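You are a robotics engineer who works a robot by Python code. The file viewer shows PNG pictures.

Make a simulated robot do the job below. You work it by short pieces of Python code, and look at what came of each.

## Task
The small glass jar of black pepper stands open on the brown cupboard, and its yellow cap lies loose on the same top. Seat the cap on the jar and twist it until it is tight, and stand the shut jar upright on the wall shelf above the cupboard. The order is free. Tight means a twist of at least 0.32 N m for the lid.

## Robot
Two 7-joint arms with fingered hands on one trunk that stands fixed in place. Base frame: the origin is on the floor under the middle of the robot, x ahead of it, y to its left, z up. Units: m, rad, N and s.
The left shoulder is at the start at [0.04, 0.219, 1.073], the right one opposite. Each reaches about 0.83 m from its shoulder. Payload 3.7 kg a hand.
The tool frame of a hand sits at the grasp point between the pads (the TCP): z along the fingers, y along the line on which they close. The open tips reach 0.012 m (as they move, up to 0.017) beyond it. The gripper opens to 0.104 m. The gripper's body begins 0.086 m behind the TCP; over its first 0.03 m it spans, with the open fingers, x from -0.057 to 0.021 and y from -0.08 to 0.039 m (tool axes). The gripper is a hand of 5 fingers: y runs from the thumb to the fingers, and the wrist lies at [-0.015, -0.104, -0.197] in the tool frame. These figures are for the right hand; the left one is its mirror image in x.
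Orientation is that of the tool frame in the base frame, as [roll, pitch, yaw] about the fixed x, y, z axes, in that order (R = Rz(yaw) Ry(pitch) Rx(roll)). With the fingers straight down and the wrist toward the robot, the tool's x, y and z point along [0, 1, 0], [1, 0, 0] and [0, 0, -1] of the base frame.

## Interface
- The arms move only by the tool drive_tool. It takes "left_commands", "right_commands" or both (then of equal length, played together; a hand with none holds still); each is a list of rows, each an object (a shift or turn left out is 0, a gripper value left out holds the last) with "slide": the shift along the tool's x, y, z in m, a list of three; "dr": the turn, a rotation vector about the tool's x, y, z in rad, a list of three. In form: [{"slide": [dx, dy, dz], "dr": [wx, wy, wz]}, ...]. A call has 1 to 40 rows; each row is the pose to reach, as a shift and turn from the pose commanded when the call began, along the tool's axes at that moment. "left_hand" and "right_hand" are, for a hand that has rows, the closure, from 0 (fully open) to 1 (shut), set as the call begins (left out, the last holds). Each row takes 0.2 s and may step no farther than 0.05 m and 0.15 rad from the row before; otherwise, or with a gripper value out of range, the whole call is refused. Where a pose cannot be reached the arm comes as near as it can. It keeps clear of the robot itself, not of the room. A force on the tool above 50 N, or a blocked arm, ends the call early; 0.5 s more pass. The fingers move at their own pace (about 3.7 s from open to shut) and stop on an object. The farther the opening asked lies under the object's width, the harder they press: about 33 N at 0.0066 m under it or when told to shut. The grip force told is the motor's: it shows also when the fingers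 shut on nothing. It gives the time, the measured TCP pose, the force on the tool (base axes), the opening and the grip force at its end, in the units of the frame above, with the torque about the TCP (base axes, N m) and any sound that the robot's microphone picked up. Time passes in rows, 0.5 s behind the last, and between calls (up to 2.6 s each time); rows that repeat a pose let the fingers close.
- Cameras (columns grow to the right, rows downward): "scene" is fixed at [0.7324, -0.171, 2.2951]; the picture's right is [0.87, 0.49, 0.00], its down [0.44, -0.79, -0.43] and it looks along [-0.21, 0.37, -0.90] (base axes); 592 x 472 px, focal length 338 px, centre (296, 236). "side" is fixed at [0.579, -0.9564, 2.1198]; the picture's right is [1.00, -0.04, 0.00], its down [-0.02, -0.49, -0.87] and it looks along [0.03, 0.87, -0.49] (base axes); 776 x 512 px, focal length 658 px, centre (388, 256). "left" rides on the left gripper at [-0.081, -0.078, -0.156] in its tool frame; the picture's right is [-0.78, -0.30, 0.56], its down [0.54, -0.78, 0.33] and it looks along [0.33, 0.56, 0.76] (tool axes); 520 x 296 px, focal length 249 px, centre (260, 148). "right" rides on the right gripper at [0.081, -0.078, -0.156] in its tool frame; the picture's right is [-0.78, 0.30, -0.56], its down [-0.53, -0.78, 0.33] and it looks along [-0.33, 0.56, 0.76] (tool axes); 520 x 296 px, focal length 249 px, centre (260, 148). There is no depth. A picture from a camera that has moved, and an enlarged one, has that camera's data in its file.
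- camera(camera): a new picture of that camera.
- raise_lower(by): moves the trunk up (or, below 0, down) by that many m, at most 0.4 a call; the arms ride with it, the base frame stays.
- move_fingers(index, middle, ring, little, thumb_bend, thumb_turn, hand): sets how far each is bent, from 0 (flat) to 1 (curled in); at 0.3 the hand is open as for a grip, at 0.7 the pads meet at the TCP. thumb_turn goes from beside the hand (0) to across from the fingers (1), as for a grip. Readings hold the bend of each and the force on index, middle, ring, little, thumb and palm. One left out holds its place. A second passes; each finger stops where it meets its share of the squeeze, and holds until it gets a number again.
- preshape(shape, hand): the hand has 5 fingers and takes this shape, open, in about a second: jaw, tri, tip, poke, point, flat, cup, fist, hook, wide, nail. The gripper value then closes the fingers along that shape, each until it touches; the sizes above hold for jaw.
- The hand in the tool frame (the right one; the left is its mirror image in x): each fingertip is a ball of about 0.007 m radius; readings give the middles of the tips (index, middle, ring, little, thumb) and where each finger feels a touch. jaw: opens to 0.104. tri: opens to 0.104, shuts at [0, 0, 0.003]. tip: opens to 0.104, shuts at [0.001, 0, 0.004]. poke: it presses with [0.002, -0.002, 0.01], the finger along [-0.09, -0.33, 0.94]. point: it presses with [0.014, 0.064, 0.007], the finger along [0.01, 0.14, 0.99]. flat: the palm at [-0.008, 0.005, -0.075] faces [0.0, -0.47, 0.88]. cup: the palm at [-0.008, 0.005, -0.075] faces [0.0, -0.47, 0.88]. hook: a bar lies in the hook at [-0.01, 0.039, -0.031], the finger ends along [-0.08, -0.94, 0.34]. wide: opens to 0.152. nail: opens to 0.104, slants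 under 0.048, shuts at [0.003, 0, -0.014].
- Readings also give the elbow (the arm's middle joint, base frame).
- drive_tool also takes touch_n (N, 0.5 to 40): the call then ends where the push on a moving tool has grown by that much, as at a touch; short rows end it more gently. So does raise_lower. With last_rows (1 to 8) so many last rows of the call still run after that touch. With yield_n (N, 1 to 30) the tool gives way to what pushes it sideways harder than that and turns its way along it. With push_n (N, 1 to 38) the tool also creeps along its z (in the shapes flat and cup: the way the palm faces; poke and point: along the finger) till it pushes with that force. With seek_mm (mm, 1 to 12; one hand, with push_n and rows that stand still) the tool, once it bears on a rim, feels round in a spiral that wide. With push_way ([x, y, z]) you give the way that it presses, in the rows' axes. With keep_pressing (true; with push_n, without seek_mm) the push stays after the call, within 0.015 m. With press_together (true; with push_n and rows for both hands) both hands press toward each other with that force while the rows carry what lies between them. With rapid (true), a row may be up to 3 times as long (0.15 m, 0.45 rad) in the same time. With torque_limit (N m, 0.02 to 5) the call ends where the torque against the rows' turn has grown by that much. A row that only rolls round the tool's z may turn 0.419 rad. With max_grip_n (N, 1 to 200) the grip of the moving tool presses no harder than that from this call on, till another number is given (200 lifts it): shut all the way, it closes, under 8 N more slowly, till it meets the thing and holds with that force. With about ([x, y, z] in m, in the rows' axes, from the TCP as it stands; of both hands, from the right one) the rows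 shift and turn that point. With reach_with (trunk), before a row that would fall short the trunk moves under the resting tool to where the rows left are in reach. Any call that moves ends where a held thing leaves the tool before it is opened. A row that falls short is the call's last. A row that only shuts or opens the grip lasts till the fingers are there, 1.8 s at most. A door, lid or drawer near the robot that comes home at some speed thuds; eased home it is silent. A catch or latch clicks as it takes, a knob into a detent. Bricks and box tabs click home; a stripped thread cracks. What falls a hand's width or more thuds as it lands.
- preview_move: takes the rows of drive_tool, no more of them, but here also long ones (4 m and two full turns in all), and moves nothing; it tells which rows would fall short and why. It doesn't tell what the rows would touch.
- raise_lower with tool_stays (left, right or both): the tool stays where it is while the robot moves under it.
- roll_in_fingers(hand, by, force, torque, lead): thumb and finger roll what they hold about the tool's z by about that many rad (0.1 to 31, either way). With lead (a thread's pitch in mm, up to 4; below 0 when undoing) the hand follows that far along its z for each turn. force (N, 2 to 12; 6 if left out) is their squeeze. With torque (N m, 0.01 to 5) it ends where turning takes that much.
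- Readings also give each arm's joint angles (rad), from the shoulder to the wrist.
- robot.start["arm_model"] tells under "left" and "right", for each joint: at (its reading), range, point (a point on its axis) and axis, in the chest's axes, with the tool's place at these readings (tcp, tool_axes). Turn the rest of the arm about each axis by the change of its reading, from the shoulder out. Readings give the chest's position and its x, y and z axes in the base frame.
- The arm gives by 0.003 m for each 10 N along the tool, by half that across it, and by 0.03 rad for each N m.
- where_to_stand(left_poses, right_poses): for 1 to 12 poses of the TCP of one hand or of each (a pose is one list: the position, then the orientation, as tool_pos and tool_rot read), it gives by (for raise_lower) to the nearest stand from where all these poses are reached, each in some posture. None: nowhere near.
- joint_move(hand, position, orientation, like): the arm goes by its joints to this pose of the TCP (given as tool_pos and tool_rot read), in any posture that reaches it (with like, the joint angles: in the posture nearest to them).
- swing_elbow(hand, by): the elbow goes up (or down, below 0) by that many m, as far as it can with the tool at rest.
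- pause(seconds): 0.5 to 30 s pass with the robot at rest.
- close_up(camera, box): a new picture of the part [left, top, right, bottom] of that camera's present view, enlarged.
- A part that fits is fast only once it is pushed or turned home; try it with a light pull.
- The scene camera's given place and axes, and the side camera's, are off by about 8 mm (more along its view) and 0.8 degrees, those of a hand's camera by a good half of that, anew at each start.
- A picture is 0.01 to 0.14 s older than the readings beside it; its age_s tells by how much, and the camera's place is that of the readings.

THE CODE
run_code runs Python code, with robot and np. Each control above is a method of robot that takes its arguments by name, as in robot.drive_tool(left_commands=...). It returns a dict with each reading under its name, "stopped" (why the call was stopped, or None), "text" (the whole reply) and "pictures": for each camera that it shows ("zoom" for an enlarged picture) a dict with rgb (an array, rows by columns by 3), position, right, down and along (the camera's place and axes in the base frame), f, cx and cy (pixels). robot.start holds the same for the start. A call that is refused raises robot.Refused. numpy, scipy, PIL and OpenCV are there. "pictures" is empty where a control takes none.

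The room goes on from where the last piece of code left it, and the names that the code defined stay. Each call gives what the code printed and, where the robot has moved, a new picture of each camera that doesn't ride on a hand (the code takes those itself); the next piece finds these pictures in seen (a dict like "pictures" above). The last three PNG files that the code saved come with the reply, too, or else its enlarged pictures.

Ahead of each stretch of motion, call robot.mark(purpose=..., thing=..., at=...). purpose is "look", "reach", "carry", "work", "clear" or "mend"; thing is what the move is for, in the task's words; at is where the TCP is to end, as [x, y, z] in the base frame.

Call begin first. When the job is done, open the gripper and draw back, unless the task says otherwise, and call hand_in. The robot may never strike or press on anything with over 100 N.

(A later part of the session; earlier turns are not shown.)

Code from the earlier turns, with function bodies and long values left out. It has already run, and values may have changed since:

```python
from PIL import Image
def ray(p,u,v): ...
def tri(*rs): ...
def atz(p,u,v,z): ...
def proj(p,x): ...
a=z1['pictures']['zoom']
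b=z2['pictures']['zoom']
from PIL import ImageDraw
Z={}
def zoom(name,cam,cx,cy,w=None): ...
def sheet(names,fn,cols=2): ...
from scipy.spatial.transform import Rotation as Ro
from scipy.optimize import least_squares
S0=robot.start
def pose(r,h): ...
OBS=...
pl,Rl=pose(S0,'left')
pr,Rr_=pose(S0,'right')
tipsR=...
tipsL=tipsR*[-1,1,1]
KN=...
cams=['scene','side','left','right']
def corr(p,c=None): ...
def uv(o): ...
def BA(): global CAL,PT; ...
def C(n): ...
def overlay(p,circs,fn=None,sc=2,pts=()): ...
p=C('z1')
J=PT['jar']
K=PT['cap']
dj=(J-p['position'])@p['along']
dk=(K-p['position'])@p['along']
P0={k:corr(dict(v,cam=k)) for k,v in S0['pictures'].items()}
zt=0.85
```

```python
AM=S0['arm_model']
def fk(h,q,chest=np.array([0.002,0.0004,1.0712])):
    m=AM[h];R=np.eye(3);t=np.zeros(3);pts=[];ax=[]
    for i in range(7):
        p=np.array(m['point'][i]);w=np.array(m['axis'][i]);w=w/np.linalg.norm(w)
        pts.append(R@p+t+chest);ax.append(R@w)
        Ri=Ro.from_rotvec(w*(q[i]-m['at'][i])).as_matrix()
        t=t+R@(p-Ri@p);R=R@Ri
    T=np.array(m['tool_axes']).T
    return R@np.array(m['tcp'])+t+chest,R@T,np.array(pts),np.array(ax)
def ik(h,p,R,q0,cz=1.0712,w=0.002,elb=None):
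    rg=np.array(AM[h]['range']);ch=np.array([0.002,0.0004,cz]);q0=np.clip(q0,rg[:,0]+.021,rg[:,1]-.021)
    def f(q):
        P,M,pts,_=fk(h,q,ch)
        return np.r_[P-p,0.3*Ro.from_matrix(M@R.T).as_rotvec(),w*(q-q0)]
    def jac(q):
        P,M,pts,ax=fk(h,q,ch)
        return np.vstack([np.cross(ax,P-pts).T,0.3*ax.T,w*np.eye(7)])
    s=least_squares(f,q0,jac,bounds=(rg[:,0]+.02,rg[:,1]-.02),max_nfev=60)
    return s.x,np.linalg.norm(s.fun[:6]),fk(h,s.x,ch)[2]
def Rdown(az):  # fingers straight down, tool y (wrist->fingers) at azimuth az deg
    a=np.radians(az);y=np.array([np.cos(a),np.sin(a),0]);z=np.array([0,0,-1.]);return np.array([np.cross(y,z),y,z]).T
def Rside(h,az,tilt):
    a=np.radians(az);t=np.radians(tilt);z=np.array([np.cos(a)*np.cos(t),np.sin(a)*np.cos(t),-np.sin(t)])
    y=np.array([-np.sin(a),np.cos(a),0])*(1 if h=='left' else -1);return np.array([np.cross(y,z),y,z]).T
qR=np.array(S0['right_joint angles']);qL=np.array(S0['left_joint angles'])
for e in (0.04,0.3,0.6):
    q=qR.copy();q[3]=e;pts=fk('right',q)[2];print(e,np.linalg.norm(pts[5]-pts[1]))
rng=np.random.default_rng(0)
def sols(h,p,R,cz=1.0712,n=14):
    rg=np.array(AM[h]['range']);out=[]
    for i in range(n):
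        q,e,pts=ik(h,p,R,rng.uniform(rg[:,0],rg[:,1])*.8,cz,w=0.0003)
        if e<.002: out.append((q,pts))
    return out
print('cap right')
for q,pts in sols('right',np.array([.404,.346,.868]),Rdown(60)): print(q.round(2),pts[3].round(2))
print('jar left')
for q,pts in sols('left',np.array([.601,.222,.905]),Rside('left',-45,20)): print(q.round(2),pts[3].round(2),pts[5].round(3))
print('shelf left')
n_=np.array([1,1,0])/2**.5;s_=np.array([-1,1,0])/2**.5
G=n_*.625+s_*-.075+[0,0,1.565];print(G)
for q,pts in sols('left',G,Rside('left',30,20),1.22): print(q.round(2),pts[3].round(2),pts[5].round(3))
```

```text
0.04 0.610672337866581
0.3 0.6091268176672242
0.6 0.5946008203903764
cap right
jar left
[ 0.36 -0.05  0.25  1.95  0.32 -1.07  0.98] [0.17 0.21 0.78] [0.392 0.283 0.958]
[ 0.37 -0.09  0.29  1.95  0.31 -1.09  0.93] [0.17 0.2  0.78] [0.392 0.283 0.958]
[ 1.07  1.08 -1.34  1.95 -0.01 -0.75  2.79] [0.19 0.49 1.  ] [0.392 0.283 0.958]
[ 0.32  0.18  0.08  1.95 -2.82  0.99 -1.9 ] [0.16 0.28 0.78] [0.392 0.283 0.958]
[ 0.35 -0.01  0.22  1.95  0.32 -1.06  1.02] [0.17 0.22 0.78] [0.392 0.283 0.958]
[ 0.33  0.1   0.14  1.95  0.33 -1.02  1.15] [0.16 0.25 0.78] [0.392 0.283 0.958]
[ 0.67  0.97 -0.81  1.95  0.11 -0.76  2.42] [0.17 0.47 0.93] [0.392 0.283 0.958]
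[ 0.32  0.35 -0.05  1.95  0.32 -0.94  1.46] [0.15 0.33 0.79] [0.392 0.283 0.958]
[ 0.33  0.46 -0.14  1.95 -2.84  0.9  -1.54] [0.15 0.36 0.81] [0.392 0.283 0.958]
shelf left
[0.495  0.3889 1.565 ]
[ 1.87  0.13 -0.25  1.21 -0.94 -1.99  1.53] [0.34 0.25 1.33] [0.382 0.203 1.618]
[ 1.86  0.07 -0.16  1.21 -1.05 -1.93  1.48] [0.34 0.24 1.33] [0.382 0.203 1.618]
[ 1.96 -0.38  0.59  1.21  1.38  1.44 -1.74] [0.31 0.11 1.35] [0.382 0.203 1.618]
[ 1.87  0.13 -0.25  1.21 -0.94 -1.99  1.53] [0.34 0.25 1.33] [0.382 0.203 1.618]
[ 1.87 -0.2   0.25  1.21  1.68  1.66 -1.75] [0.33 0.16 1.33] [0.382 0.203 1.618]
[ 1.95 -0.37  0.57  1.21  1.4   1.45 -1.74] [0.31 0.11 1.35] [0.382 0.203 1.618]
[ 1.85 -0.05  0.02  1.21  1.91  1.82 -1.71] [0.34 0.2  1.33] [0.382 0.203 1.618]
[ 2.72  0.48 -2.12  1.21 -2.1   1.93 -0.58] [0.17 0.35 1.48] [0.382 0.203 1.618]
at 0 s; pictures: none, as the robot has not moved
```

```python
print(fk('right',qR)[:2])
for az in (20,40,57,80):
    q,e,pts=ik('right',np.array([.404,.346,.868]),Rdown(az),qR);print(az,q.round(2),round(e,4),pts[3],pts[5])
def P6(p,R): return [float(v) for v in list(p)+list(Ro.from_matrix(R).as_euler('xyz'))]
print(robot.where_to_stand(right_poses=[P6([.404,.346,.868],Rdown(57))])['text'])
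print(robot.where_to_stand(right_poses=[P6([.601,.222,.90],Rside('right',65,15))])['text'])
for s in (-.28,-.09):
  for tl in (0,10):
    g=n_*.60+s_*s+[0,0,1.555]
    print(s,tl,g,robot.where_to_stand(right_poses=[P6(g,Rside('right',68,tl))])['text'])
```

```text
(array([ 0.4754, -0.1087,  1.3772]), array([[ 0.0013,  1.    ,  0.0032],
       [ 1.    , -0.0013,  0.0009],
       [ 0.0009,  0.0032, -1.    ]]))
20 [ 1.52 -0.38 -1.57  1.29 -2.27  1.3  -1.75] 0.0696 [ 0.3269 -0.0827  1.0572] [0.3173 0.2107 1.0578]
40 [ 1.52 -0.38 -1.57  1.23 -2.17  1.11 -2.1 ] 0.0467 [ 0.327  -0.0827  1.0582] [0.3347 0.2107 1.058 ]
57 [ 1.53 -0.38 -1.57  1.16 -2.    0.97 -2.48] 0.0342 [ 0.327  -0.0827  1.06  ] [0.3567 0.2093 1.0589]
80 [ 1.57 -0.38 -1.62  1.09 -1.66  0.83 -2.98] 0.0356 [ 0.3273 -0.0827  1.0719] [0.3767 0.2063 1.059 ]
by: None
by: -0.1
solution.py:74: UserWarning: Gimbal lock detected. Setting third angle to zero since it is not possible to uniquely determine all angles.
-0.28 0 [0.6223 0.2263 1.555 ] by: None
-0.28 10 [0.6223 0.2263 1.555 ] by: None
-0.09 0 [0.4879 0.3606 1.555 ] by: None
-0.09 10 [0.4879 0.3606 1.555 ] by: None
at 0 s; pictures: scene, side
```

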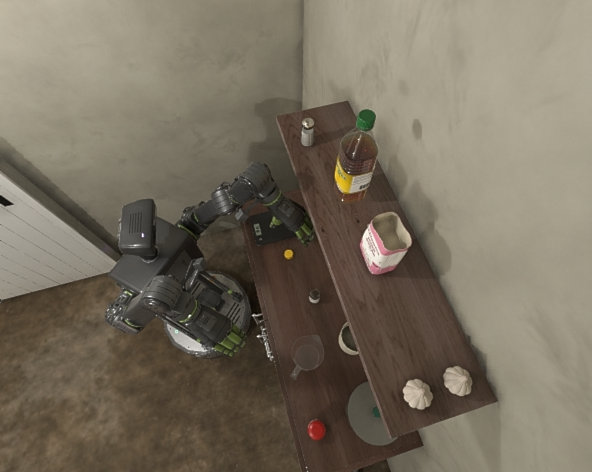

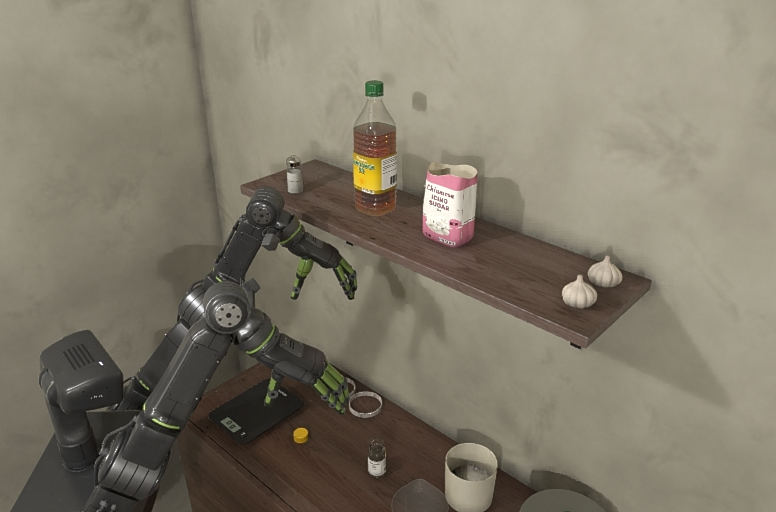

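```python
import warnings;warnings.filterwarnings('ignore')
for cz in (1.07,1.15,1.22):
  for tl in (10,20,30):
    for az in (60,75,90):
        best=None
        for q0 in (qR,np.array([1.2,-.2,-1.2,1.,-1.5,.5,-1.]),np.array([1.2,-.2,-1.2,1.,0,.5,0.])):
            q,e,pts=ik('right',np.array([.601,.222,.90]),Rside('right',az,tl),q0,cz)
            if best is None or e<best[1]-2e-4:best=(q,e,pts)
        q,e,pts=best
        print(cz,tl,az,q.round(2),round(e,4),pts[3].round(2),pts[5].round(2))
```

```text
1.07 10 60 [ 0.56 -0.38 -0.65  1.27 -0.59 -0.62  2.09] 0.0001 [ 0.21 -0.09  0.83] [0.41 0.1  0.92]
1.07 10 75 [ 0.57 -0.38 -0.46  1.26  0.14 -0.51  1.29] 0.0001 [ 0.21 -0.09  0.84] [0.45 0.06 0.92]
1.07 10 90 [ 0.83 -0.11 -0.78  1.11 -2.25  0.39 -2.06] 0.0001 [ 0.28 -0.17  0.87] [0.5  0.03 0.92]
1.07 20 60 [ 1.71 -0.22 -2.18  1.29 -2.84  0.94  0.27] 0.0003 [ 0.34 -0.13  1.1 ] [0.42 0.11 0.95]
1.07 20 75 [ 0.63 -0.38 -0.49  1.28  0.04 -0.72  1.33] 0.0001 [ 0.23 -0.09  0.85] [0.45 0.06 0.95]
1.07 20 90 [ 0.94 -0.07 -0.9   1.15 -2.42  0.53 -1.83] 0.0001 [ 0.3  -0.18  0.9 ] [0.5  0.03 0.95]
1.07 30 60 [ 1.43 -0.12 -1.68  1.26 -2.84  1.05 -0.42] 0.0001 [ 0.35 -0.16  1.03] [0.42 0.12 0.99]
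1.07 30 75 [ 1.2  -0.03 -1.33  1.27 -2.84  0.81 -0.96] 0.0002 [ 0.34 -0.19  0.96] [0.45 0.08 0.99]
1.07 30 90 [ 1.11 -0.03 -1.1   1.15 -2.43  0.63 -1.65] 0.0001 [ 0.33 -0.19  0.94] [0.5  0.04 0.99]
1.15 10 60 [ 0.65 -0.23 -0.96  1.08  2.34  0.59 -0.46] 0.0001 [ 0.23 -0.13  0.92] [0.41 0.1  0.92]
1.15 10 75 [ 1.09 -0.03 -1.64  1.07 -0.6  -0.51 -2.95] 0.0001 [ 0.32 -0.19  1.  ] [0.45 0.06 0.92]
1.15 10 90 [ 1.09 -0.01 -1.55  0.9  -1.62 -0.14 -2.02] 0.0002 [ 0.32 -0.19  1.  ] [0.5  0.03 0.92]
1.15 20 60 [ 0.54 -0.38 -0.66  1.13 -0.61 -0.62  2.04] 0.0001 [ 0.2  -0.09  0.91] [0.42 0.11 0.95]
1.15 20 75 [ 0.55 -0.38 -0.46  1.13  0.07 -0.49  1.23] 0.0001 [ 0.21 -0.09  0.91] [0.45 0.06 0.95]
1.15 20 90 [ 0.84 -0.11 -0.9   0.98 -2.28  0.36 -2.09] 0.0001 [ 0.28 -0.17  0.95] [0.5  0.03 0.95]
1.15 30 60 [ 1.47 -0.22 -2.05  1.13 -2.84  0.92 -0.07] 0.0002 [ 0.34 -0.13  1.11] [0.42 0.12 0.99]
1.15 30 75 [ 0.61 -0.38 -0.51  1.14 -0.04 -0.69  1.29] 0.0001 [ 0.22 -0.09  0.92] [0.45 0.08 0.99]
1.15 30 90 [ 0.95 -0.08 -1.04  1.02 -2.47  0.5  -1.83] 0.0001 [ 0.3  -0.18  0.98] [0.5  0.04 0.99]
1.22 10 60 [ 0.8  -0.22 -1.38  0.8  -0.91 -0.66 -2.98] 0.0001 [ 0.26 -0.13  1.01] [0.41 0.1  0.92]
1.22 10 75 [ 0.79 -0.15 -1.23  0.78 -1.26 -0.27 -2.79] 0.0001 [ 0.27 -0.15  1.01] [0.45 0.06 0.92]
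1.22 10 90 [ 1.09 -0.18 -1.95  0.54 -1.83 -0.42 -1.47] 0.0002 [ 0.31 -0.14  1.07] [0.5  0.03 0.92]
1.22 20 60 [ 0.61 -0.3  -0.88  0.91  2.34  0.54 -0.62] 0.0001 [ 0.22 -0.11  0.98] [0.42 0.11 0.95]
1.22 20 75 [ 0.54 -0.38 -0.43  0.9   0.17 -0.26  1.1 ] 0.0001 [ 0.21 -0.09  0.98] [0.45 0.06 0.95]
1.22 20 90 [ 1.03 -0.1  -1.55  0.72 -2.12 -0.07 -1.67] 0.0 [ 0.31 -0.17  1.06] [0.5  0.03 0.95]
1.22 30 60 [ 1.41 -0.36 -2.35  0.94 -2.84  0.81  0.21] 0.0002 [ 0.33 -0.1   1.16] [0.42 0.12 0.99]
1.22 30 75 [ 0.58 -0.38 -0.49  0.95 -0.05 -0.48  1.28] 0.0001 [ 0.21 -0.09  0.99] [0.45 0.08 0.99]
1.22 30 90 [ 0.87 -0.15 -1.03  0.81 -2.32  0.32 -2.08] 0.0002 [ 0.29 -0.16  1.03] [0.5  0.04 0.99]
at 0 s; pictures: none, as the robot has not moved
```

```python
for cz in (1.07,1.15):
  q00=ik('left',np.array([.601,.222,.95]),Rdown(0),np.array([1.4,.7,-1.4,1.5,1.1,-1.2,0.]),cz)[0]
  for sg in (1,-1):
    q=q00
    for az in range(0,150,20):
        q,e,pts=ik('left',np.array([.601,.222,.95]),Rdown(sg*az),q,cz)
        print(cz,sg*az,q.round(2),round(e,4),pts[3].round(2),pts[5].round(2))
```

```text
1.07 0 [ 1.51  0.75 -1.23  1.56  1.07 -1.4   0.76] 0.0 [0.28 0.42 1.06] [0.5  0.24 1.15]
1.07 20 [ 1.53  0.67 -1.27  1.55  0.93 -1.59  1.12] 0.0 [0.3  0.4  1.07] [0.5  0.2  1.15]
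1.07 40 [ 1.55  0.57 -1.29  1.47  0.86 -1.79  1.42] 0.0 [0.32 0.37 1.07] [0.51 0.17 1.15]
1.07 60 [ 1.56  0.45 -1.3   1.31  0.83 -1.97  1.68] 0.0 [0.33 0.34 1.07] [0.54 0.14 1.15]
1.07 80 [ 1.72  0.34 -1.59  1.09  1.1  -1.99  2.  ] 0.0 [0.34 0.31 1.12] [0.57 0.12 1.15]
1.07 100 [ 1.81  0.19 -1.87  0.79  1.41 -1.99  2.21] 0.0 [0.35 0.26 1.14] [0.6  0.12 1.15]
1.07 120 [ 1.82 -0.07 -2.55  0.3   2.09 -1.99  2.23] 0.0025 [0.35 0.18 1.13] [0.64 0.12 1.15]
1.07 140 [ 1.88  0.01 -2.55  0.47  2.26 -1.99  2.63] 0.0324 [0.35 0.21 1.15] [0.63 0.15 1.15]
1.07 0 [ 1.51  0.75 -1.23  1.56  1.07 -1.4   0.76] 0.0 [0.28 0.42 1.06] [0.5  0.24 1.15]
1.07 -20 [ 1.47  0.78 -1.17  1.48  1.27 -1.28  0.32] 0.0 [0.28 0.43 1.06] [0.51 0.27 1.15]
1.07 -40 [ 1.44  0.75 -1.09  1.34  1.48 -1.29 -0.16] 0.0 [0.28 0.42 1.05] [0.53 0.3  1.15]
1.07 -60 [ 1.44  0.67 -1.03  1.13  1.66 -1.42 -0.63] 0.0 [0.3  0.4  1.05] [0.56 0.32 1.15]
1.07 -80 [ 1.49  0.54 -1.01  0.85  1.75 -1.62 -1.07] 0.0 [0.32 0.37 1.06] [0.6  0.33 1.15]
1.07 -100 [ 1.61  0.32 -1.04  0.37  1.74 -1.85 -1.58] 0.0001 [0.35 0.3  1.09] [0.63 0.32 1.15]
1.07 -120 [ 1.69  0.2  -1.47  0.14  2.05 -1.99 -1.99] 0.0207 [0.35 0.26 1.11] [0.64 0.3  1.15]
1.07 -140 [ 1.79  0.18 -2.41  0.27  2.84 -1.99 -2.33] 0.0401 [0.35 0.26 1.13] [0.64 0.27 1.15]
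1.15 0 [ 1.34  0.77 -1.25  1.59  0.95 -1.27  0.81] 0.0 [0.28 0.43 1.1 ] [0.5  0.24 1.15]
1.15 20 [ 1.36  0.69 -1.27  1.58  0.81 -1.49  1.18] 0.0 [0.29 0.41 1.1 ] [0.5  0.2  1.15]
1.15 40 [ 1.37  0.58 -1.28  1.5   0.74 -1.71  1.48] 0.0 [0.31 0.38 1.1 ] [0.51 0.17 1.15]
1.15 60 [ 1.38  0.46 -1.27  1.35  0.71 -1.9   1.73] 0.0 [0.33 0.34 1.1 ] [0.54 0.14 1.15]
1.15 80 [ 1.47  0.35 -1.39  1.13  0.85 -1.99  2.01] 0.0 [0.34 0.31 1.12] [0.57 0.12 1.15]
1.15 100 [ 1.59  0.22 -1.63  0.84  1.14 -1.99  2.27] 0.0 [0.35 0.27 1.15] [0.6  0.12 1.15]
1.15 120 [ 1.62  0.01 -1.88  0.36  1.43 -1.99  2.35] 0.0001 [0.36 0.2  1.16] [0.64 0.12 1.15]
1.15 140 [ 1.66 -0.06 -2.55  0.22  2.21 -1.99  2.56] 0.0203 [0.36 0.19 1.16] [0.65 0.15 1.15]
1.15 0 [ 1.34  0.77 -1.25  1.59  0.95 -1.27  0.81] 0.0 [0.28 0.43 1.1 ] [0.5  0.24 1.15]
1.15 -20 [ 1.32  0.8  -1.2   1.52  1.18 -1.13  0.34] 0.0 [0.27 0.43 1.1 ] [0.51 0.27 1.15]
1.15 -40 [ 1.29  0.78 -1.12  1.38  1.44 -1.13 -0.18] 0.0 [0.27 0.43 1.09] [0.53 0.3  1.15]
1.15 -60 [ 1.29  0.7  -1.05  1.17  1.64 -1.28 -0.68] 0.0 [0.29 0.41 1.09] [0.56 0.32 1.15]
1.15 -80 [ 1.34  0.57 -1.03  0.89  1.74 -1.49 -1.13] 0.0 [0.31 0.38 1.1 ] [0.6  0.33 1.15]
1.15 -100 [ 1.45  0.37 -1.06  0.47  1.75 -1.73 -1.61] 0.0001 [0.34 0.32 1.12] [0.63 0.32 1.15]
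1.15 -120 [ 1.54  0.2  -1.16  0.13  1.72 -1.91 -2.06] 0.0166 [0.36 0.26 1.15] [0.65 0.3  1.15]
1.15 -140 [ 1.58  0.16 -1.74  0.14  2.17 -1.99 -2.37] 0.0343 [0.36 0.25 1.15] [0.65 0.28 1.15]
at 0 s; pictures: none, as the robot has not moved
```

```python
from scipy.interpolate import PchipInterpolator
from scipy.spatial.transform import RotationSpline, Slerp
ST=dict(S0)
def show(r,hs=('left','right'),full=False):
    global ST
    ST.update({k:v for k,v in r.items() if k not in('pictures',)})
    print('t',r.get('time'),'stopped',r['stopped'],'chest',r.get('chest position'))
    for h in hs:
        p,R=pose(r,h)
        print(h,'p',p,'az_y %.1f'%np.degrees(np.arctan2(R[1,1],R[0,1])),'z',R[:,2].round(3),'F',r[h+'_wrist_force'],'T',r[h+'_torque'],'w',r[h+'_grip_width'],'gf',r[h+'_finger_force'],'ff',r[h+'_finger forces'])
        print('    q',r[h+'_joint angles'],'elb',r[h+'_elbow'])
        if full: print('    tips',r[h+'_fingertips'],r[h+'_bend'])
    known=set(S0.keys())
    for l in r['text'].split('\n'):
        if l.split(':')[0] not in known: print('  *',l)
def curve(h,wps,start=None):
    p0,R0=pose(ST,h) if start is None else start
    P=np.array([p0]+[np.array(w[0],float) for w in wps]);Rs=Ro.from_matrix(np.array([R0]+[w[1] for w in wps]))
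    d=np.maximum(np.linalg.norm(np.diff(P,axis=0),axis=1),(Rs[:-1].inv()*Rs[1:]).magnitude()/3)+1e-6
    u=np.r_[0,np.cumsum(d)]/d.sum()
    fp=PchipInterpolator(u,P);rv=(Rs[0].inv()*Rs).as_rotvec();fr=PchipInterpolator(u,rv)
    return lambda s:(R0.T@(fp(s)-p0),fr(s))
def ease(n):
    t=np.arange(1,n+1)/n;return 0.25*t+0.75*(0.5-0.5*np.cos(np.pi*t))
def mkrows(left=None,right=None,v=0.04,w=0.135,nmin=3):
    cs={h:curve(h,x) for h,x in(('left',left),('right',right)) if x}
    for n in range(nmin,41):
        out={};ok=True
        for h,c in cs.items():
            pts=[c(s) for s in ease(n)]
            S=np.array([np.zeros(3)]+[x[0] for x in pts]);Rv=Ro.from_rotvec([np.zeros(3)]+[x[1] for x in pts])
            if np.linalg.norm(np.diff(S,axis=0),axis=1).max()>v or (Rv[:-1].inv()*Rv[1:]).magnitude().max()>w: ok=False
            out[h+'_commands']=[{'slide':x[0].tolist(),'dr':x[1].tolist()} for x in pts]
        if ok:return out
    raise Exception('too long')
def simrows(h,rows,every=3,cz=None):
    p0,R0=pose(ST,h);q=np.array(ST[h+'_joint angles']);cz=cz or ST['chest position'][2]
    for i,r in enumerate(rows):
        p=p0+R0@r['slide'];q,e,pts=ik(h,p,R0@Ro.from_rotvec(r['dr']).as_matrix(),q,cz)
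        if i%every==0 or i==len(rows)-1:print(i,p.round(3),q.round(2),round(e,4),'elb',pts[3].round(2),'wr',pts[5].round(2))
o,d=ray(P0['scene'],303,60);c=o+d*((0.797-o@n_)/(d@n_));print('room corner',c,c@s_)
RG=Rside('right',85,20)
rows=mkrows(left=[([.42,.32,1.08],Rdown(20)),([K[0],K[1],.87],Rdown(30))],right=[([.515,.06,1.08],Rside('right',86,40)),([.566,.161,.935],RG),([J[0],J[1],.9],RG)])
print(len(rows['left_commands']));print(robot.preview_move(**rows)['text'])
simrows('left',rows['left_commands']);simrows('right',rows['right_commands'])
```

```text
room corner [0.1161 1.011  1.3104] 0.6328090479625832
22
every row is in reach
left fingertips at the last pose, as now bent (base frame): [[0.457, 0.37, 0.868], [0.449, 0.385, 0.867], [0.441, 0.4, 0.871], [0.431, 0.412, 0.89], [0.352, 0.317, 0.869]]
right fingertips at the last pose, as now bent (base frame): [[0.659, 0.222, 0.906], [0.66, 0.217, 0.889], [0.659, 0.208, 0.875], [0.655, 0.185, 0.867], [0.542, 0.23, 0.901]]
0 [0.489 0.223 1.368] [ 2.43  0.24 -1.12  0.47  1.2  -1.99  0.22] 0.0 elb [0.24 0.28 1.32] wr [0.38 0.24 1.57]
3 [0.475 0.243 1.326] [ 2.37  0.5  -1.26  0.96  1.42 -1.99  0.5 ] 0.0 elb [0.24 0.35 1.28] wr [0.37 0.25 1.52]
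6 [0.454 0.272 1.255] [ 2.27  0.75 -1.26  1.4   1.47 -1.98  0.75] 0.0 elb [0.22 0.42 1.23] wr [0.35 0.27 1.45]
9 [0.433 0.301 1.164] [ 2.14  1.   -1.28  1.79  1.47 -1.92  0.96] 0.0 elb [0.2  0.48 1.18] wr [0.33 0.29 1.36]
12 [0.418 0.322 1.066] [ 1.99  1.21 -1.35  2.08  1.39 -1.8   1.13] 0.0 elb [0.16 0.51 1.13] wr [0.32 0.3  1.26]
15 [0.41  0.336 0.976] [ 1.83  1.34 -1.46  2.25  1.21 -1.66  1.28] 0.0 elb [0.13 0.52 1.1 ] wr [0.31 0.31 1.17]
18 [0.405 0.344 0.907] [ 1.69  1.4  -1.57  2.32  1.03 -1.54  1.41] 0.0 elb [0.11 0.53 1.08] wr [0.31 0.31 1.1 ]
21 [0.404 0.346 0.87 ] [ 1.61  1.4  -1.63  2.32  0.92 -1.48  1.48] 0.0 elb [0.11 0.53 1.07] wr [0.31 0.31 1.07]
0 [ 0.476 -0.104  1.368] [ 2.54  0.08 -1.54  0.5  -1.45  1.87 -2.67] 0.0 elb [ 0.22 -0.22  1.33] wr [ 0.37 -0.12  1.56]
3 [ 0.478 -0.079  1.319] [ 2.45  0.3  -1.48  0.98 -1.38  1.73 -2.29] 0.0 elb [ 0.24 -0.3   1.31] wr [ 0.37 -0.13  1.51]
6 [ 0.486 -0.036  1.241] [ 2.29  0.48 -1.45  1.42 -1.4   1.45 -1.91] 0.0 elb [ 0.26 -0.35  1.26] wr [ 0.38 -0.13  1.41]
9 [0.502 0.019 1.146] [ 2.07  0.57 -1.5   1.74 -1.63  1.07 -1.52] 0.0 elb [ 0.28 -0.37  1.21] wr [ 0.39 -0.11  1.29]
12 [0.522 0.079 1.048] [ 1.74  0.53 -1.53  1.86 -2.15  0.79 -1.08] 0.0 elb [ 0.32 -0.36  1.12] wr [ 0.41 -0.08  1.15]
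15 [0.552 0.136 0.961] [ 1.33  0.38 -1.44  1.7  -2.69  0.61 -0.84] 0.0 elb [ 0.33 -0.32  1.  ] wr [ 0.43 -0.04  1.02]
18 [0.581 0.188 0.916] [ 1.23  0.19 -1.43  1.42 -2.82  0.49 -0.83] 0.0 elb [ 0.34 -0.26  0.97] wr [0.46 0.01 0.97]
21 [0.601 0.222 0.9  ] [ 1.23  0.05 -1.45  1.21 -2.82  0.41 -0.84] 0.0 elb [ 0.34 -0.22  0.97] wr [0.48 0.04 0.95]
at 0 s; pictures: scene, side
```

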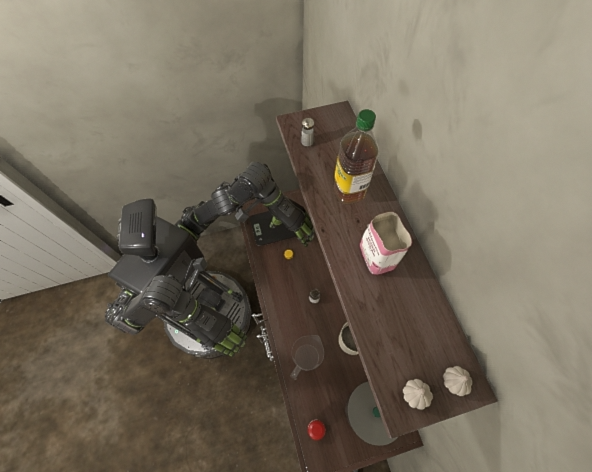

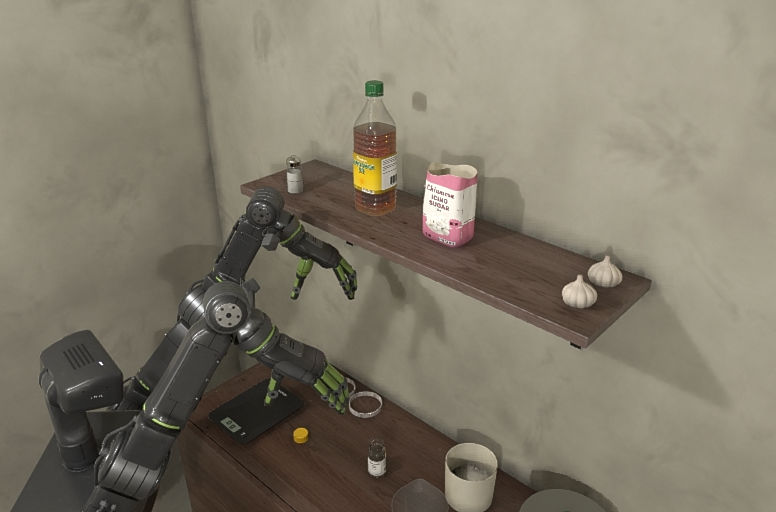

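```python
RG=Rside('right',90,20)
robot.mark(purpose='reach',thing='yellow cap (left hand) and jar of black pepper (right hand)',at=[.404,.346,.868])
r=robot.preshape(shape='tri',hand='left');show(r,('left',),True)
rows=mkrows(left=[([.44,.27,1.22],Rdown(12)),([.408,.338,1.0],Rdown(30))],right=[([.50,-.01,1.20],Rside('right',90,60)),([.545,.11,1.01],Rside('right',90,28))])
r=robot.drive_tool(**rows,left_hand=0.36);show(r,full=True)
def snap(name,cam,X,w=None):
    p=corr(dict(robot.camera(camera=cam)['pictures'][cam],cam=cam));u=proj(p,X);return zoom(name,cam,u[0],u[1],w)
snap('Lcap2','left',K);snap('Ljar2','left',J);snap('Rjar2','right',J-[0,0,.04],220);snap('Rcap2','right',K)
Z['Lf']=dict(robot.camera(camera='left')['pictures']['left'],cam='left');Z['Rf']=dict(robot.camera(camera='right')['pictures']['right'],cam='right')
sheet(['Lcap2','Ljar2','Rjar2','Rcap2','Lf','Rf'],'a.png')
```

```text
t 0.9 stopped None chest [0.002, 0.0004, 1.0712]
left p [0.4913 0.2195 1.3756] az_y 0.1 z [-0.002 -0.002 -1.   ] F [0.7, 1.0, 0.5] T [-0.02, -0.04, 0.01] w 0.102 gf 0.0 ff [0.0, 0.1, 0.0, 0.1, 0.0, 0.0]
    q [2.463, 0.157, -1.042, 0.316, 1.096, -1.974, 0.131] elb [0.2318, 0.2522, 1.3245]
    tips [[-0.0077, 0.0584, 0.0034], [0.0086, 0.0593, 0.0035], [0.0256, -0.0078, -0.0501], [0.0361, -0.0086, -0.0549], [0.0004, -0.0591, 0.0018]] [0.31, 0.3, 0.92, 0.92, 0.3, 0.97]
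t 5.3 stopped None chest [0.0017, 0.0007, 1.0723]
left p [0.4084 0.3377 1.0008] az_y 29.6 z [-0.001 -0.    -1.   ] F [0.3, 1.4, 0.1] T [0.0, 0.0, 0.01] w 0.0665 gf 0.1 ff [0.1, 0.0, 0.1, 0.0, 0.0, 0.1]
    q [2.217, 1.293, -1.799, 2.225, 1.302, -1.674, 1.365] elb [0.129, 0.5192, 1.1337]
    tips [[-0.0078, 0.0396, 0.004], [0.008, 0.041, 0.0041], [0.0243, -0.0072, -0.0547], [0.0359, -0.0078, -0.0614], [-0.0008, -0.0413, 0.0035]] [0.44, 0.44, 0.95, 0.96, 0.44, 0.99]
right p [0.5436 0.1105 1.0109] az_y 0.3 z [-0.004  0.883 -0.47 ] F [0.3, -0.2, -0.7] T [0.0, 0.03, 0.02] w 0.1037 gf 0.1 ff [0.0, 0.0, 0.1, 0.0, 0.0, 0.0]
    q [1.578, 0.471, -1.518, 1.737, -2.269, 0.585, -1.1] elb [0.3322, -0.3449, 1.0732]
    tips [[0.0064, 0.0579, 0.0029], [-0.0114, 0.0591, 0.0034], [-0.0279, 0.0592, 0.0005], [-0.0432, 0.0574, -0.0191], [-0.0003, -0.0589, 0.0021]] [0.3, 0.3, 0.3, 0.3, 0.3, 0.97]
  * left joints allow a turn about the tool's z of: [4.014, -1.92]
  * right joints allow a turn about the tool's z of: [2.269, -2.443]
a.png (1040, 888)
at 5 s; pictures: scene, side, a.png
```

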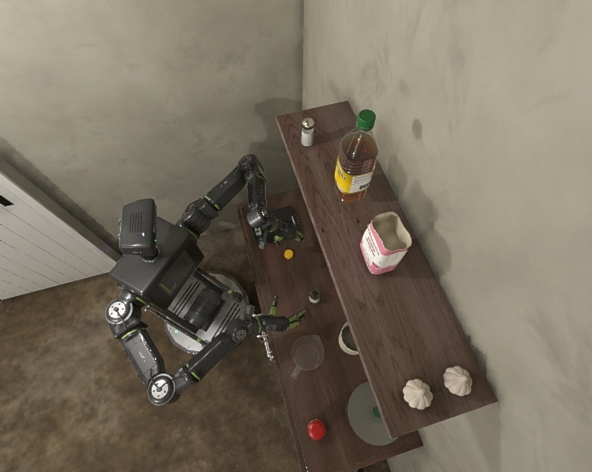

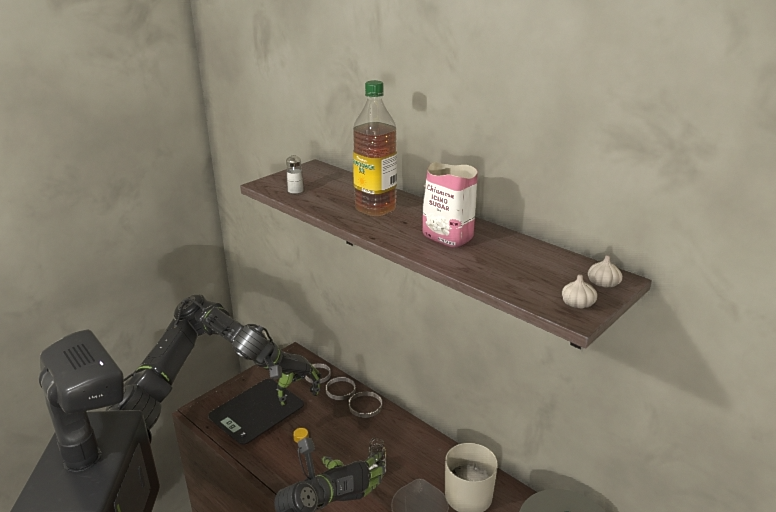

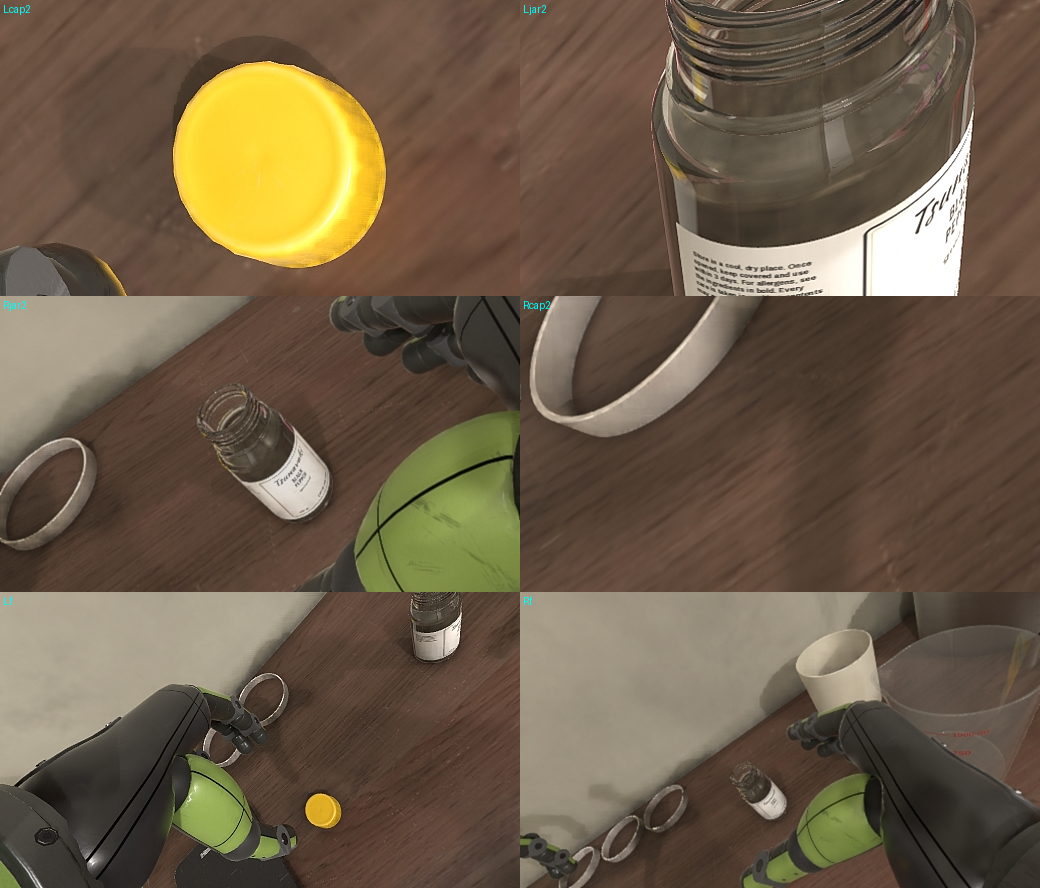

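```python
snap('Rjar3','right',J-[0,0,.04],125);snap('Ljar3','left',J-[0,0,.06],125)
zoom('Dl2','side',300,385)
def osheet(items,fn,cols=2,sc=1):
    ims=[overlay(C(n),c,None,sc,pts) for n,c,pts in items]
    w=max(i.width for i in ims);h=max(i.height for i in ims);rows=(len(ims)+cols-1)//cols
    S=Image.new('RGB',(w*cols,h*rows))
    for k,i in enumerate(ims):S.paste(i,((k%cols)*w,(k//cols)*h))
    S.save(fn)
zt=.849
jc=lambda J,zt:[(J,.0165),([J[0],J[1],zt+.002],.0213),([J[0],J[1],J[2]-.028],.0215)]
kc=lambda K,zt:[(K,.0175),([K[0],K[1],zt],.0195)]
osheet([('Rjar3',jc(J,zt),()),('Ljar3',jc(J,zt),()),('Lcap2',kc(K,zt),()),('Rjar',jc(J,zt),())],'a.png',sc=2)
pl,Rl=pose(ST,'left')
osheet([('Dl2',kc(K,zt),[pl+Rl@t for t in np.array(ST['left_fingertips'])])],'b.png',1,2)
```

```text
at 5 s; pictures: b.png
```

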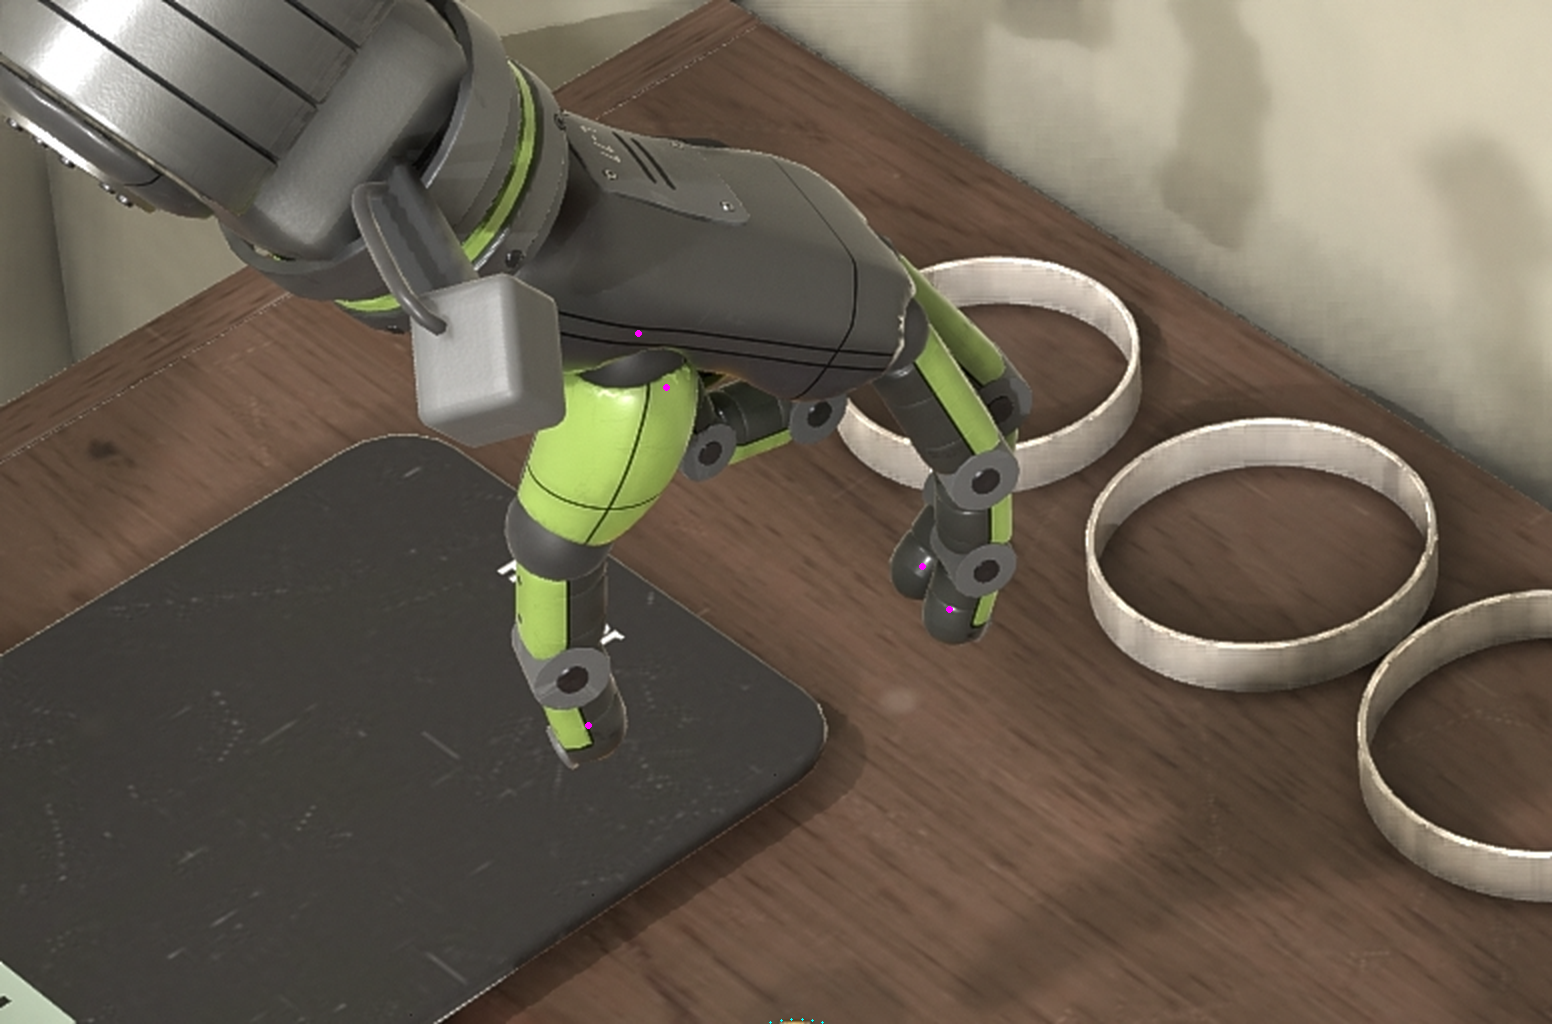

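View /workdir/runs/start0/a.png

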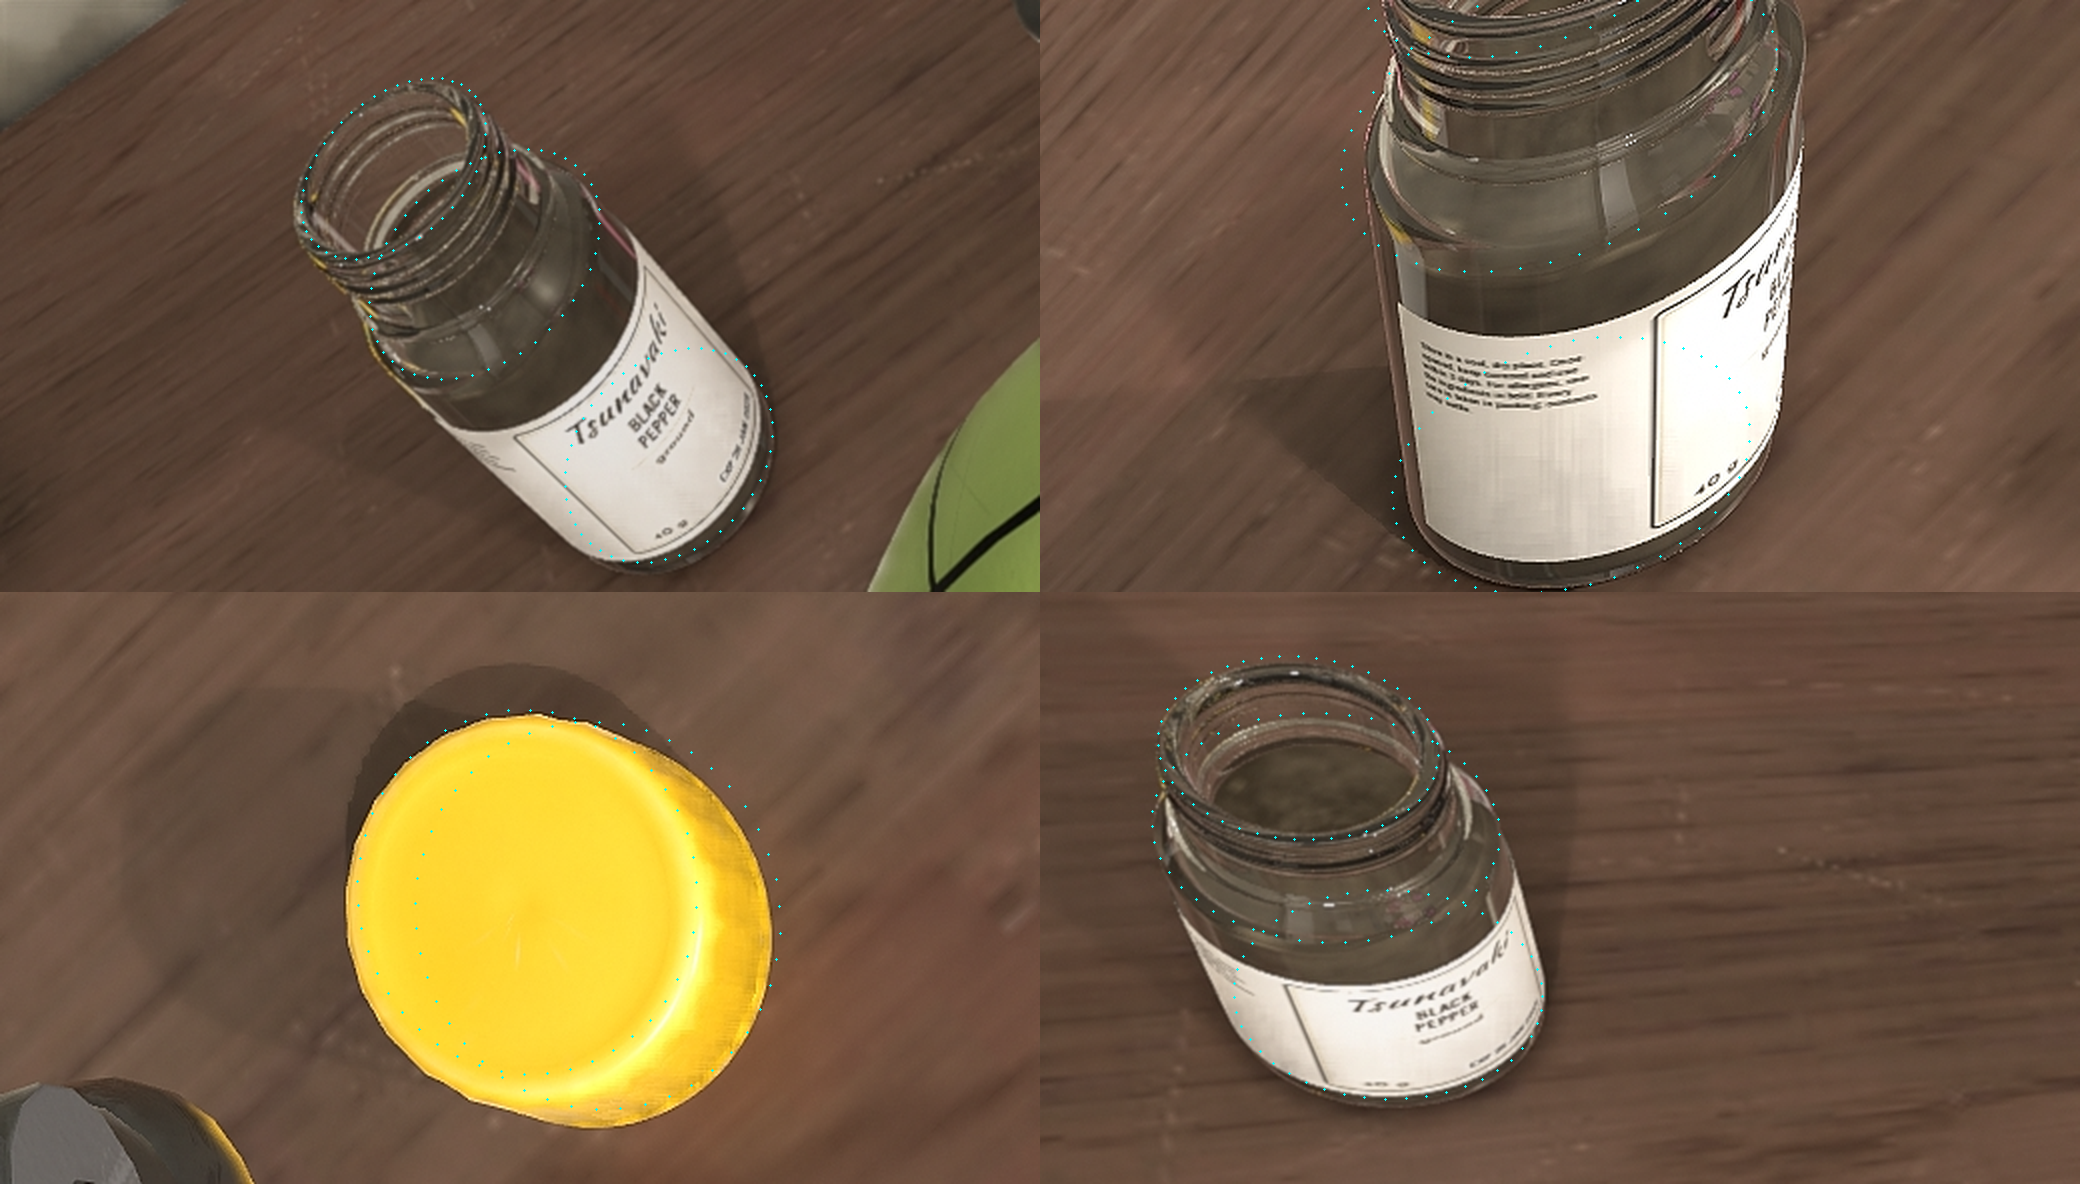

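```python
for n in('Rjar3','Ljar3','Dl2'):Z[n]['off']=(0,0)
OBS['cap']=[('z1',188,166),('z2',211,123),('Slf',241,390),('Lcap2',259,158,4)]
OBS['jar']=[('z1',577,215),('z2',352,324),('Ljar',226,128),('Rjar',131,80),('Rjar3',196,86,3)]
OBS['ltl']=[('Rjar3',257,217.5,3),('Ljar3',308.5,157.5,5),('Rjar',123.5,197,2.5)]
OBS['lbl']=[('Rjar3',319,276.5,3),('Ljar3',307,263.5,5),('Rjar',144,246.5,2.5)]
OBS['ltr']=[('Rjar3',323,132.5,3),('z1',602,315)]
ft=np.array(ST['left_fingertips'])
KN+=[(pl+Rl@ft[0],[('Dl2',477,306,3)]),(pl+Rl@ft[1],[('Dl2',461,284,3)]),(pl+Rl@ft[4],[('Dl2',294,363,3)])]
BA();J=PT['jar'];K=PT['cap']
```

```text
kn Dlf [ 3.5 -2.4]
kn Lthumb [ -8.6 -15.9]
kn Lfing [0.4 2.9]
12.671079148101262
scene [ 0.0151 -0.0022  0.0105  0.0027  0.0006  0.0085]
side [0.0038 0.005  0.0041 0.0003 0.0013 0.0012]
left [-0.0008  0.0027  0.001  -0.0045  0.004   0.0021]
right [ 0.0071 -0.0065  0.0057 -0.0019 -0.0042  0.0007]
cap [0.4032 0.3481 0.8665] [0.0008 0.0018 0.0027]
jar [0.6012 0.2227 0.9467] [0.0011 0.0013 0.0019]
red [ 0.833  -0.2146  0.9022] [0.0028 0.0018 0.0038]
knob [ 0.9818 -0.0658  1.0083] [0.0033 0.0016 0.0035]
knobb [ 0.9842 -0.0658  0.9774] [0.0068 0.0023 0.0068]
hA [0.3962 0.042  0.795 ] [0.0016 0.0014 0.0054]
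hB [ 0.4625 -0.0248  0.795 ] [0.0017 0.0012 0.0053]
g1 [ 0.9367 -0.0325  1.5611] [0.002  0.0026 0.0021]
g2 [1.0042 0.0307 1.561 ] [0.0021 0.0027 0.0022]
sFR [ 0.9255 -0.1351  1.5088] [0.002  0.0023 0.0018]
sBR [1.0935 0.0325 1.5088] [0.0024 0.0028 0.002 ]
sFL [0.2908 0.5018 1.5089] [0.0016 0.003  0.0019]
sBL [0.4591 0.6703 1.5086] [0.0018 0.0033 0.0019]
salt [0.4261 0.4562 1.5972] [0.0016 0.0034 0.0022]
bot [0.6079 0.3508 1.7871] [0.0016 0.0031 0.0024]
ph1 [0.8255 0.1343 0.8834] [0.0037 0.0017 0.0057]
ph2 [0.8392 0.1847 0.8881] [0.0018 0.0017 0.0023]
sc1 [0.4919 0.2221 1.4894] [0.001  0.0023 0.002 ]
sc2 [0.492  0.2458 1.4907] [0.001  0.0024 0.002 ]
sc3 [0.4675 0.223  1.5085] [0.0011 0.0024 0.002 ]
sc4 [ 0.4773 -0.1331  1.4917] [0.0013 0.002  0.0019]
ltl [0.5786 0.2147 0.9051] [0.0014 0.0014 0.0021]
lbl [0.5785 0.2148 0.862 ] [0.0015 0.0014 0.0024]
ltr [0.6125 0.2048 0.9008] [0.0013 0.0025 0.003 ]
at 5 s; pictures: none, as the robot has not moved
```

```python
RG=Rside('right',90,12)
rows=mkrows(left=[([K[0],K[1],.92],Rdown(30)),([K[0],K[1],.8645],Rdown(30))],right=[([.586,.172,.922],Rside('right',90,14)),([J[0],J[1]+.003,.902],RG)],v=0.025)
print(len(rows['left_commands']),robot.preview_move(**rows)['text'])
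robot.mark(purpose='reach',thing='yellow cap (left hand) and jar of black pepper (right hand)',at=[K[0],K[1],.8645])
r=robot.drive_tool(**rows,left_hand=0.47,right_hand=0.25);show(r,full=True)
zt=.848
snap('Lcap4','left',K,130);snap('Rjar4','right',J-[0,0,.04],260);snap('Dcap4','side',K);snap('Sjar4','scene',J)
def tipsw(h):
    p,R=pose(ST,h);return [p+R@t for t in np.array(ST[h+'_fingertips'])]
osheet([('Lcap4',kc(K,zt),tipsw('left')),('Rjar4',jc(J,zt),tipsw('right')),('Dcap4',kc(K,zt),tipsw('left')),('Sjar4',jc(J,zt),tipsw('right'))],'c4.png')
```

```text
10 every row is in reach
left fingertips at the last pose, as now bent (base frame): [[0.441, 0.362, 0.861], [0.433, 0.376, 0.861], [0.383, 0.367, 0.919], [0.377, 0.376, 0.926], [0.367, 0.328, 0.861]]
right fingertips at the last pose, as now bent (base frame): [[0.661, 0.229, 0.907], [0.662, 0.227, 0.891], [0.662, 0.219, 0.875], [0.66, 0.198, 0.864], [0.544, 0.228, 0.902]]
t 8.6 stopped None chest [0.0016, 0.0014, 1.0718]
left p [0.4012 0.3489 0.8639] az_y 30.3 z [ 0.     0.001 -1.   ] F [0.1, 0.1, 0.0] T [0.0, 0.0, -0.02] w 0.0532 gf 0.0 ff [0.0, 0.1, 0.0, 0.0, 0.0, 0.0]
    q [1.981, 1.396, -2.051, 2.339, 0.918, -1.419, 1.538] elb [0.1102, 0.5306, 1.0914]
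    tips [[-0.0079, 0.0345, 0.0044], [0.0093, 0.0338, 0.0041], [0.0243, -0.0072, -0.0547], [0.0376, -0.0077, -0.0617], [-0.0004, -0.0352, 0.0038]] [0.49, 0.49, 0.95, 0.96, 0.51, 1.0]
right p [0.6042 0.2254 0.9027] az_y -0.2 z [ 0.003  0.978 -0.21 ] F [-0.7, -0.6, 0.4] T [0.02, -0.01, -0.01] w 0.0771 gf 0.0 ff [0.0, 0.1, 0.0, 0.0, 0.1, 0.1]
    q [1.091, 0.024, -1.253, 1.112, -2.546, 0.218, -1.278] elb [0.3233, -0.2074, 0.9335]
    tips [[0.0058, 0.0459, 0.0037], [-0.0108, 0.0459, 0.0039], [-0.0269, 0.0473, 0.0008], [-0.0418, 0.0472, -0.0147], [0.0002, -0.047, 0.0025]] [0.4, 0.4, 0.4, 0.4, 0.4, 0.99]
  * left joints allow a turn about the tool's z of: [4.189, -1.571]
  * right joints allow a turn about the tool's z of: [1.396, -0.873]
at 9 s; pictures: scene, side, c4.png
```

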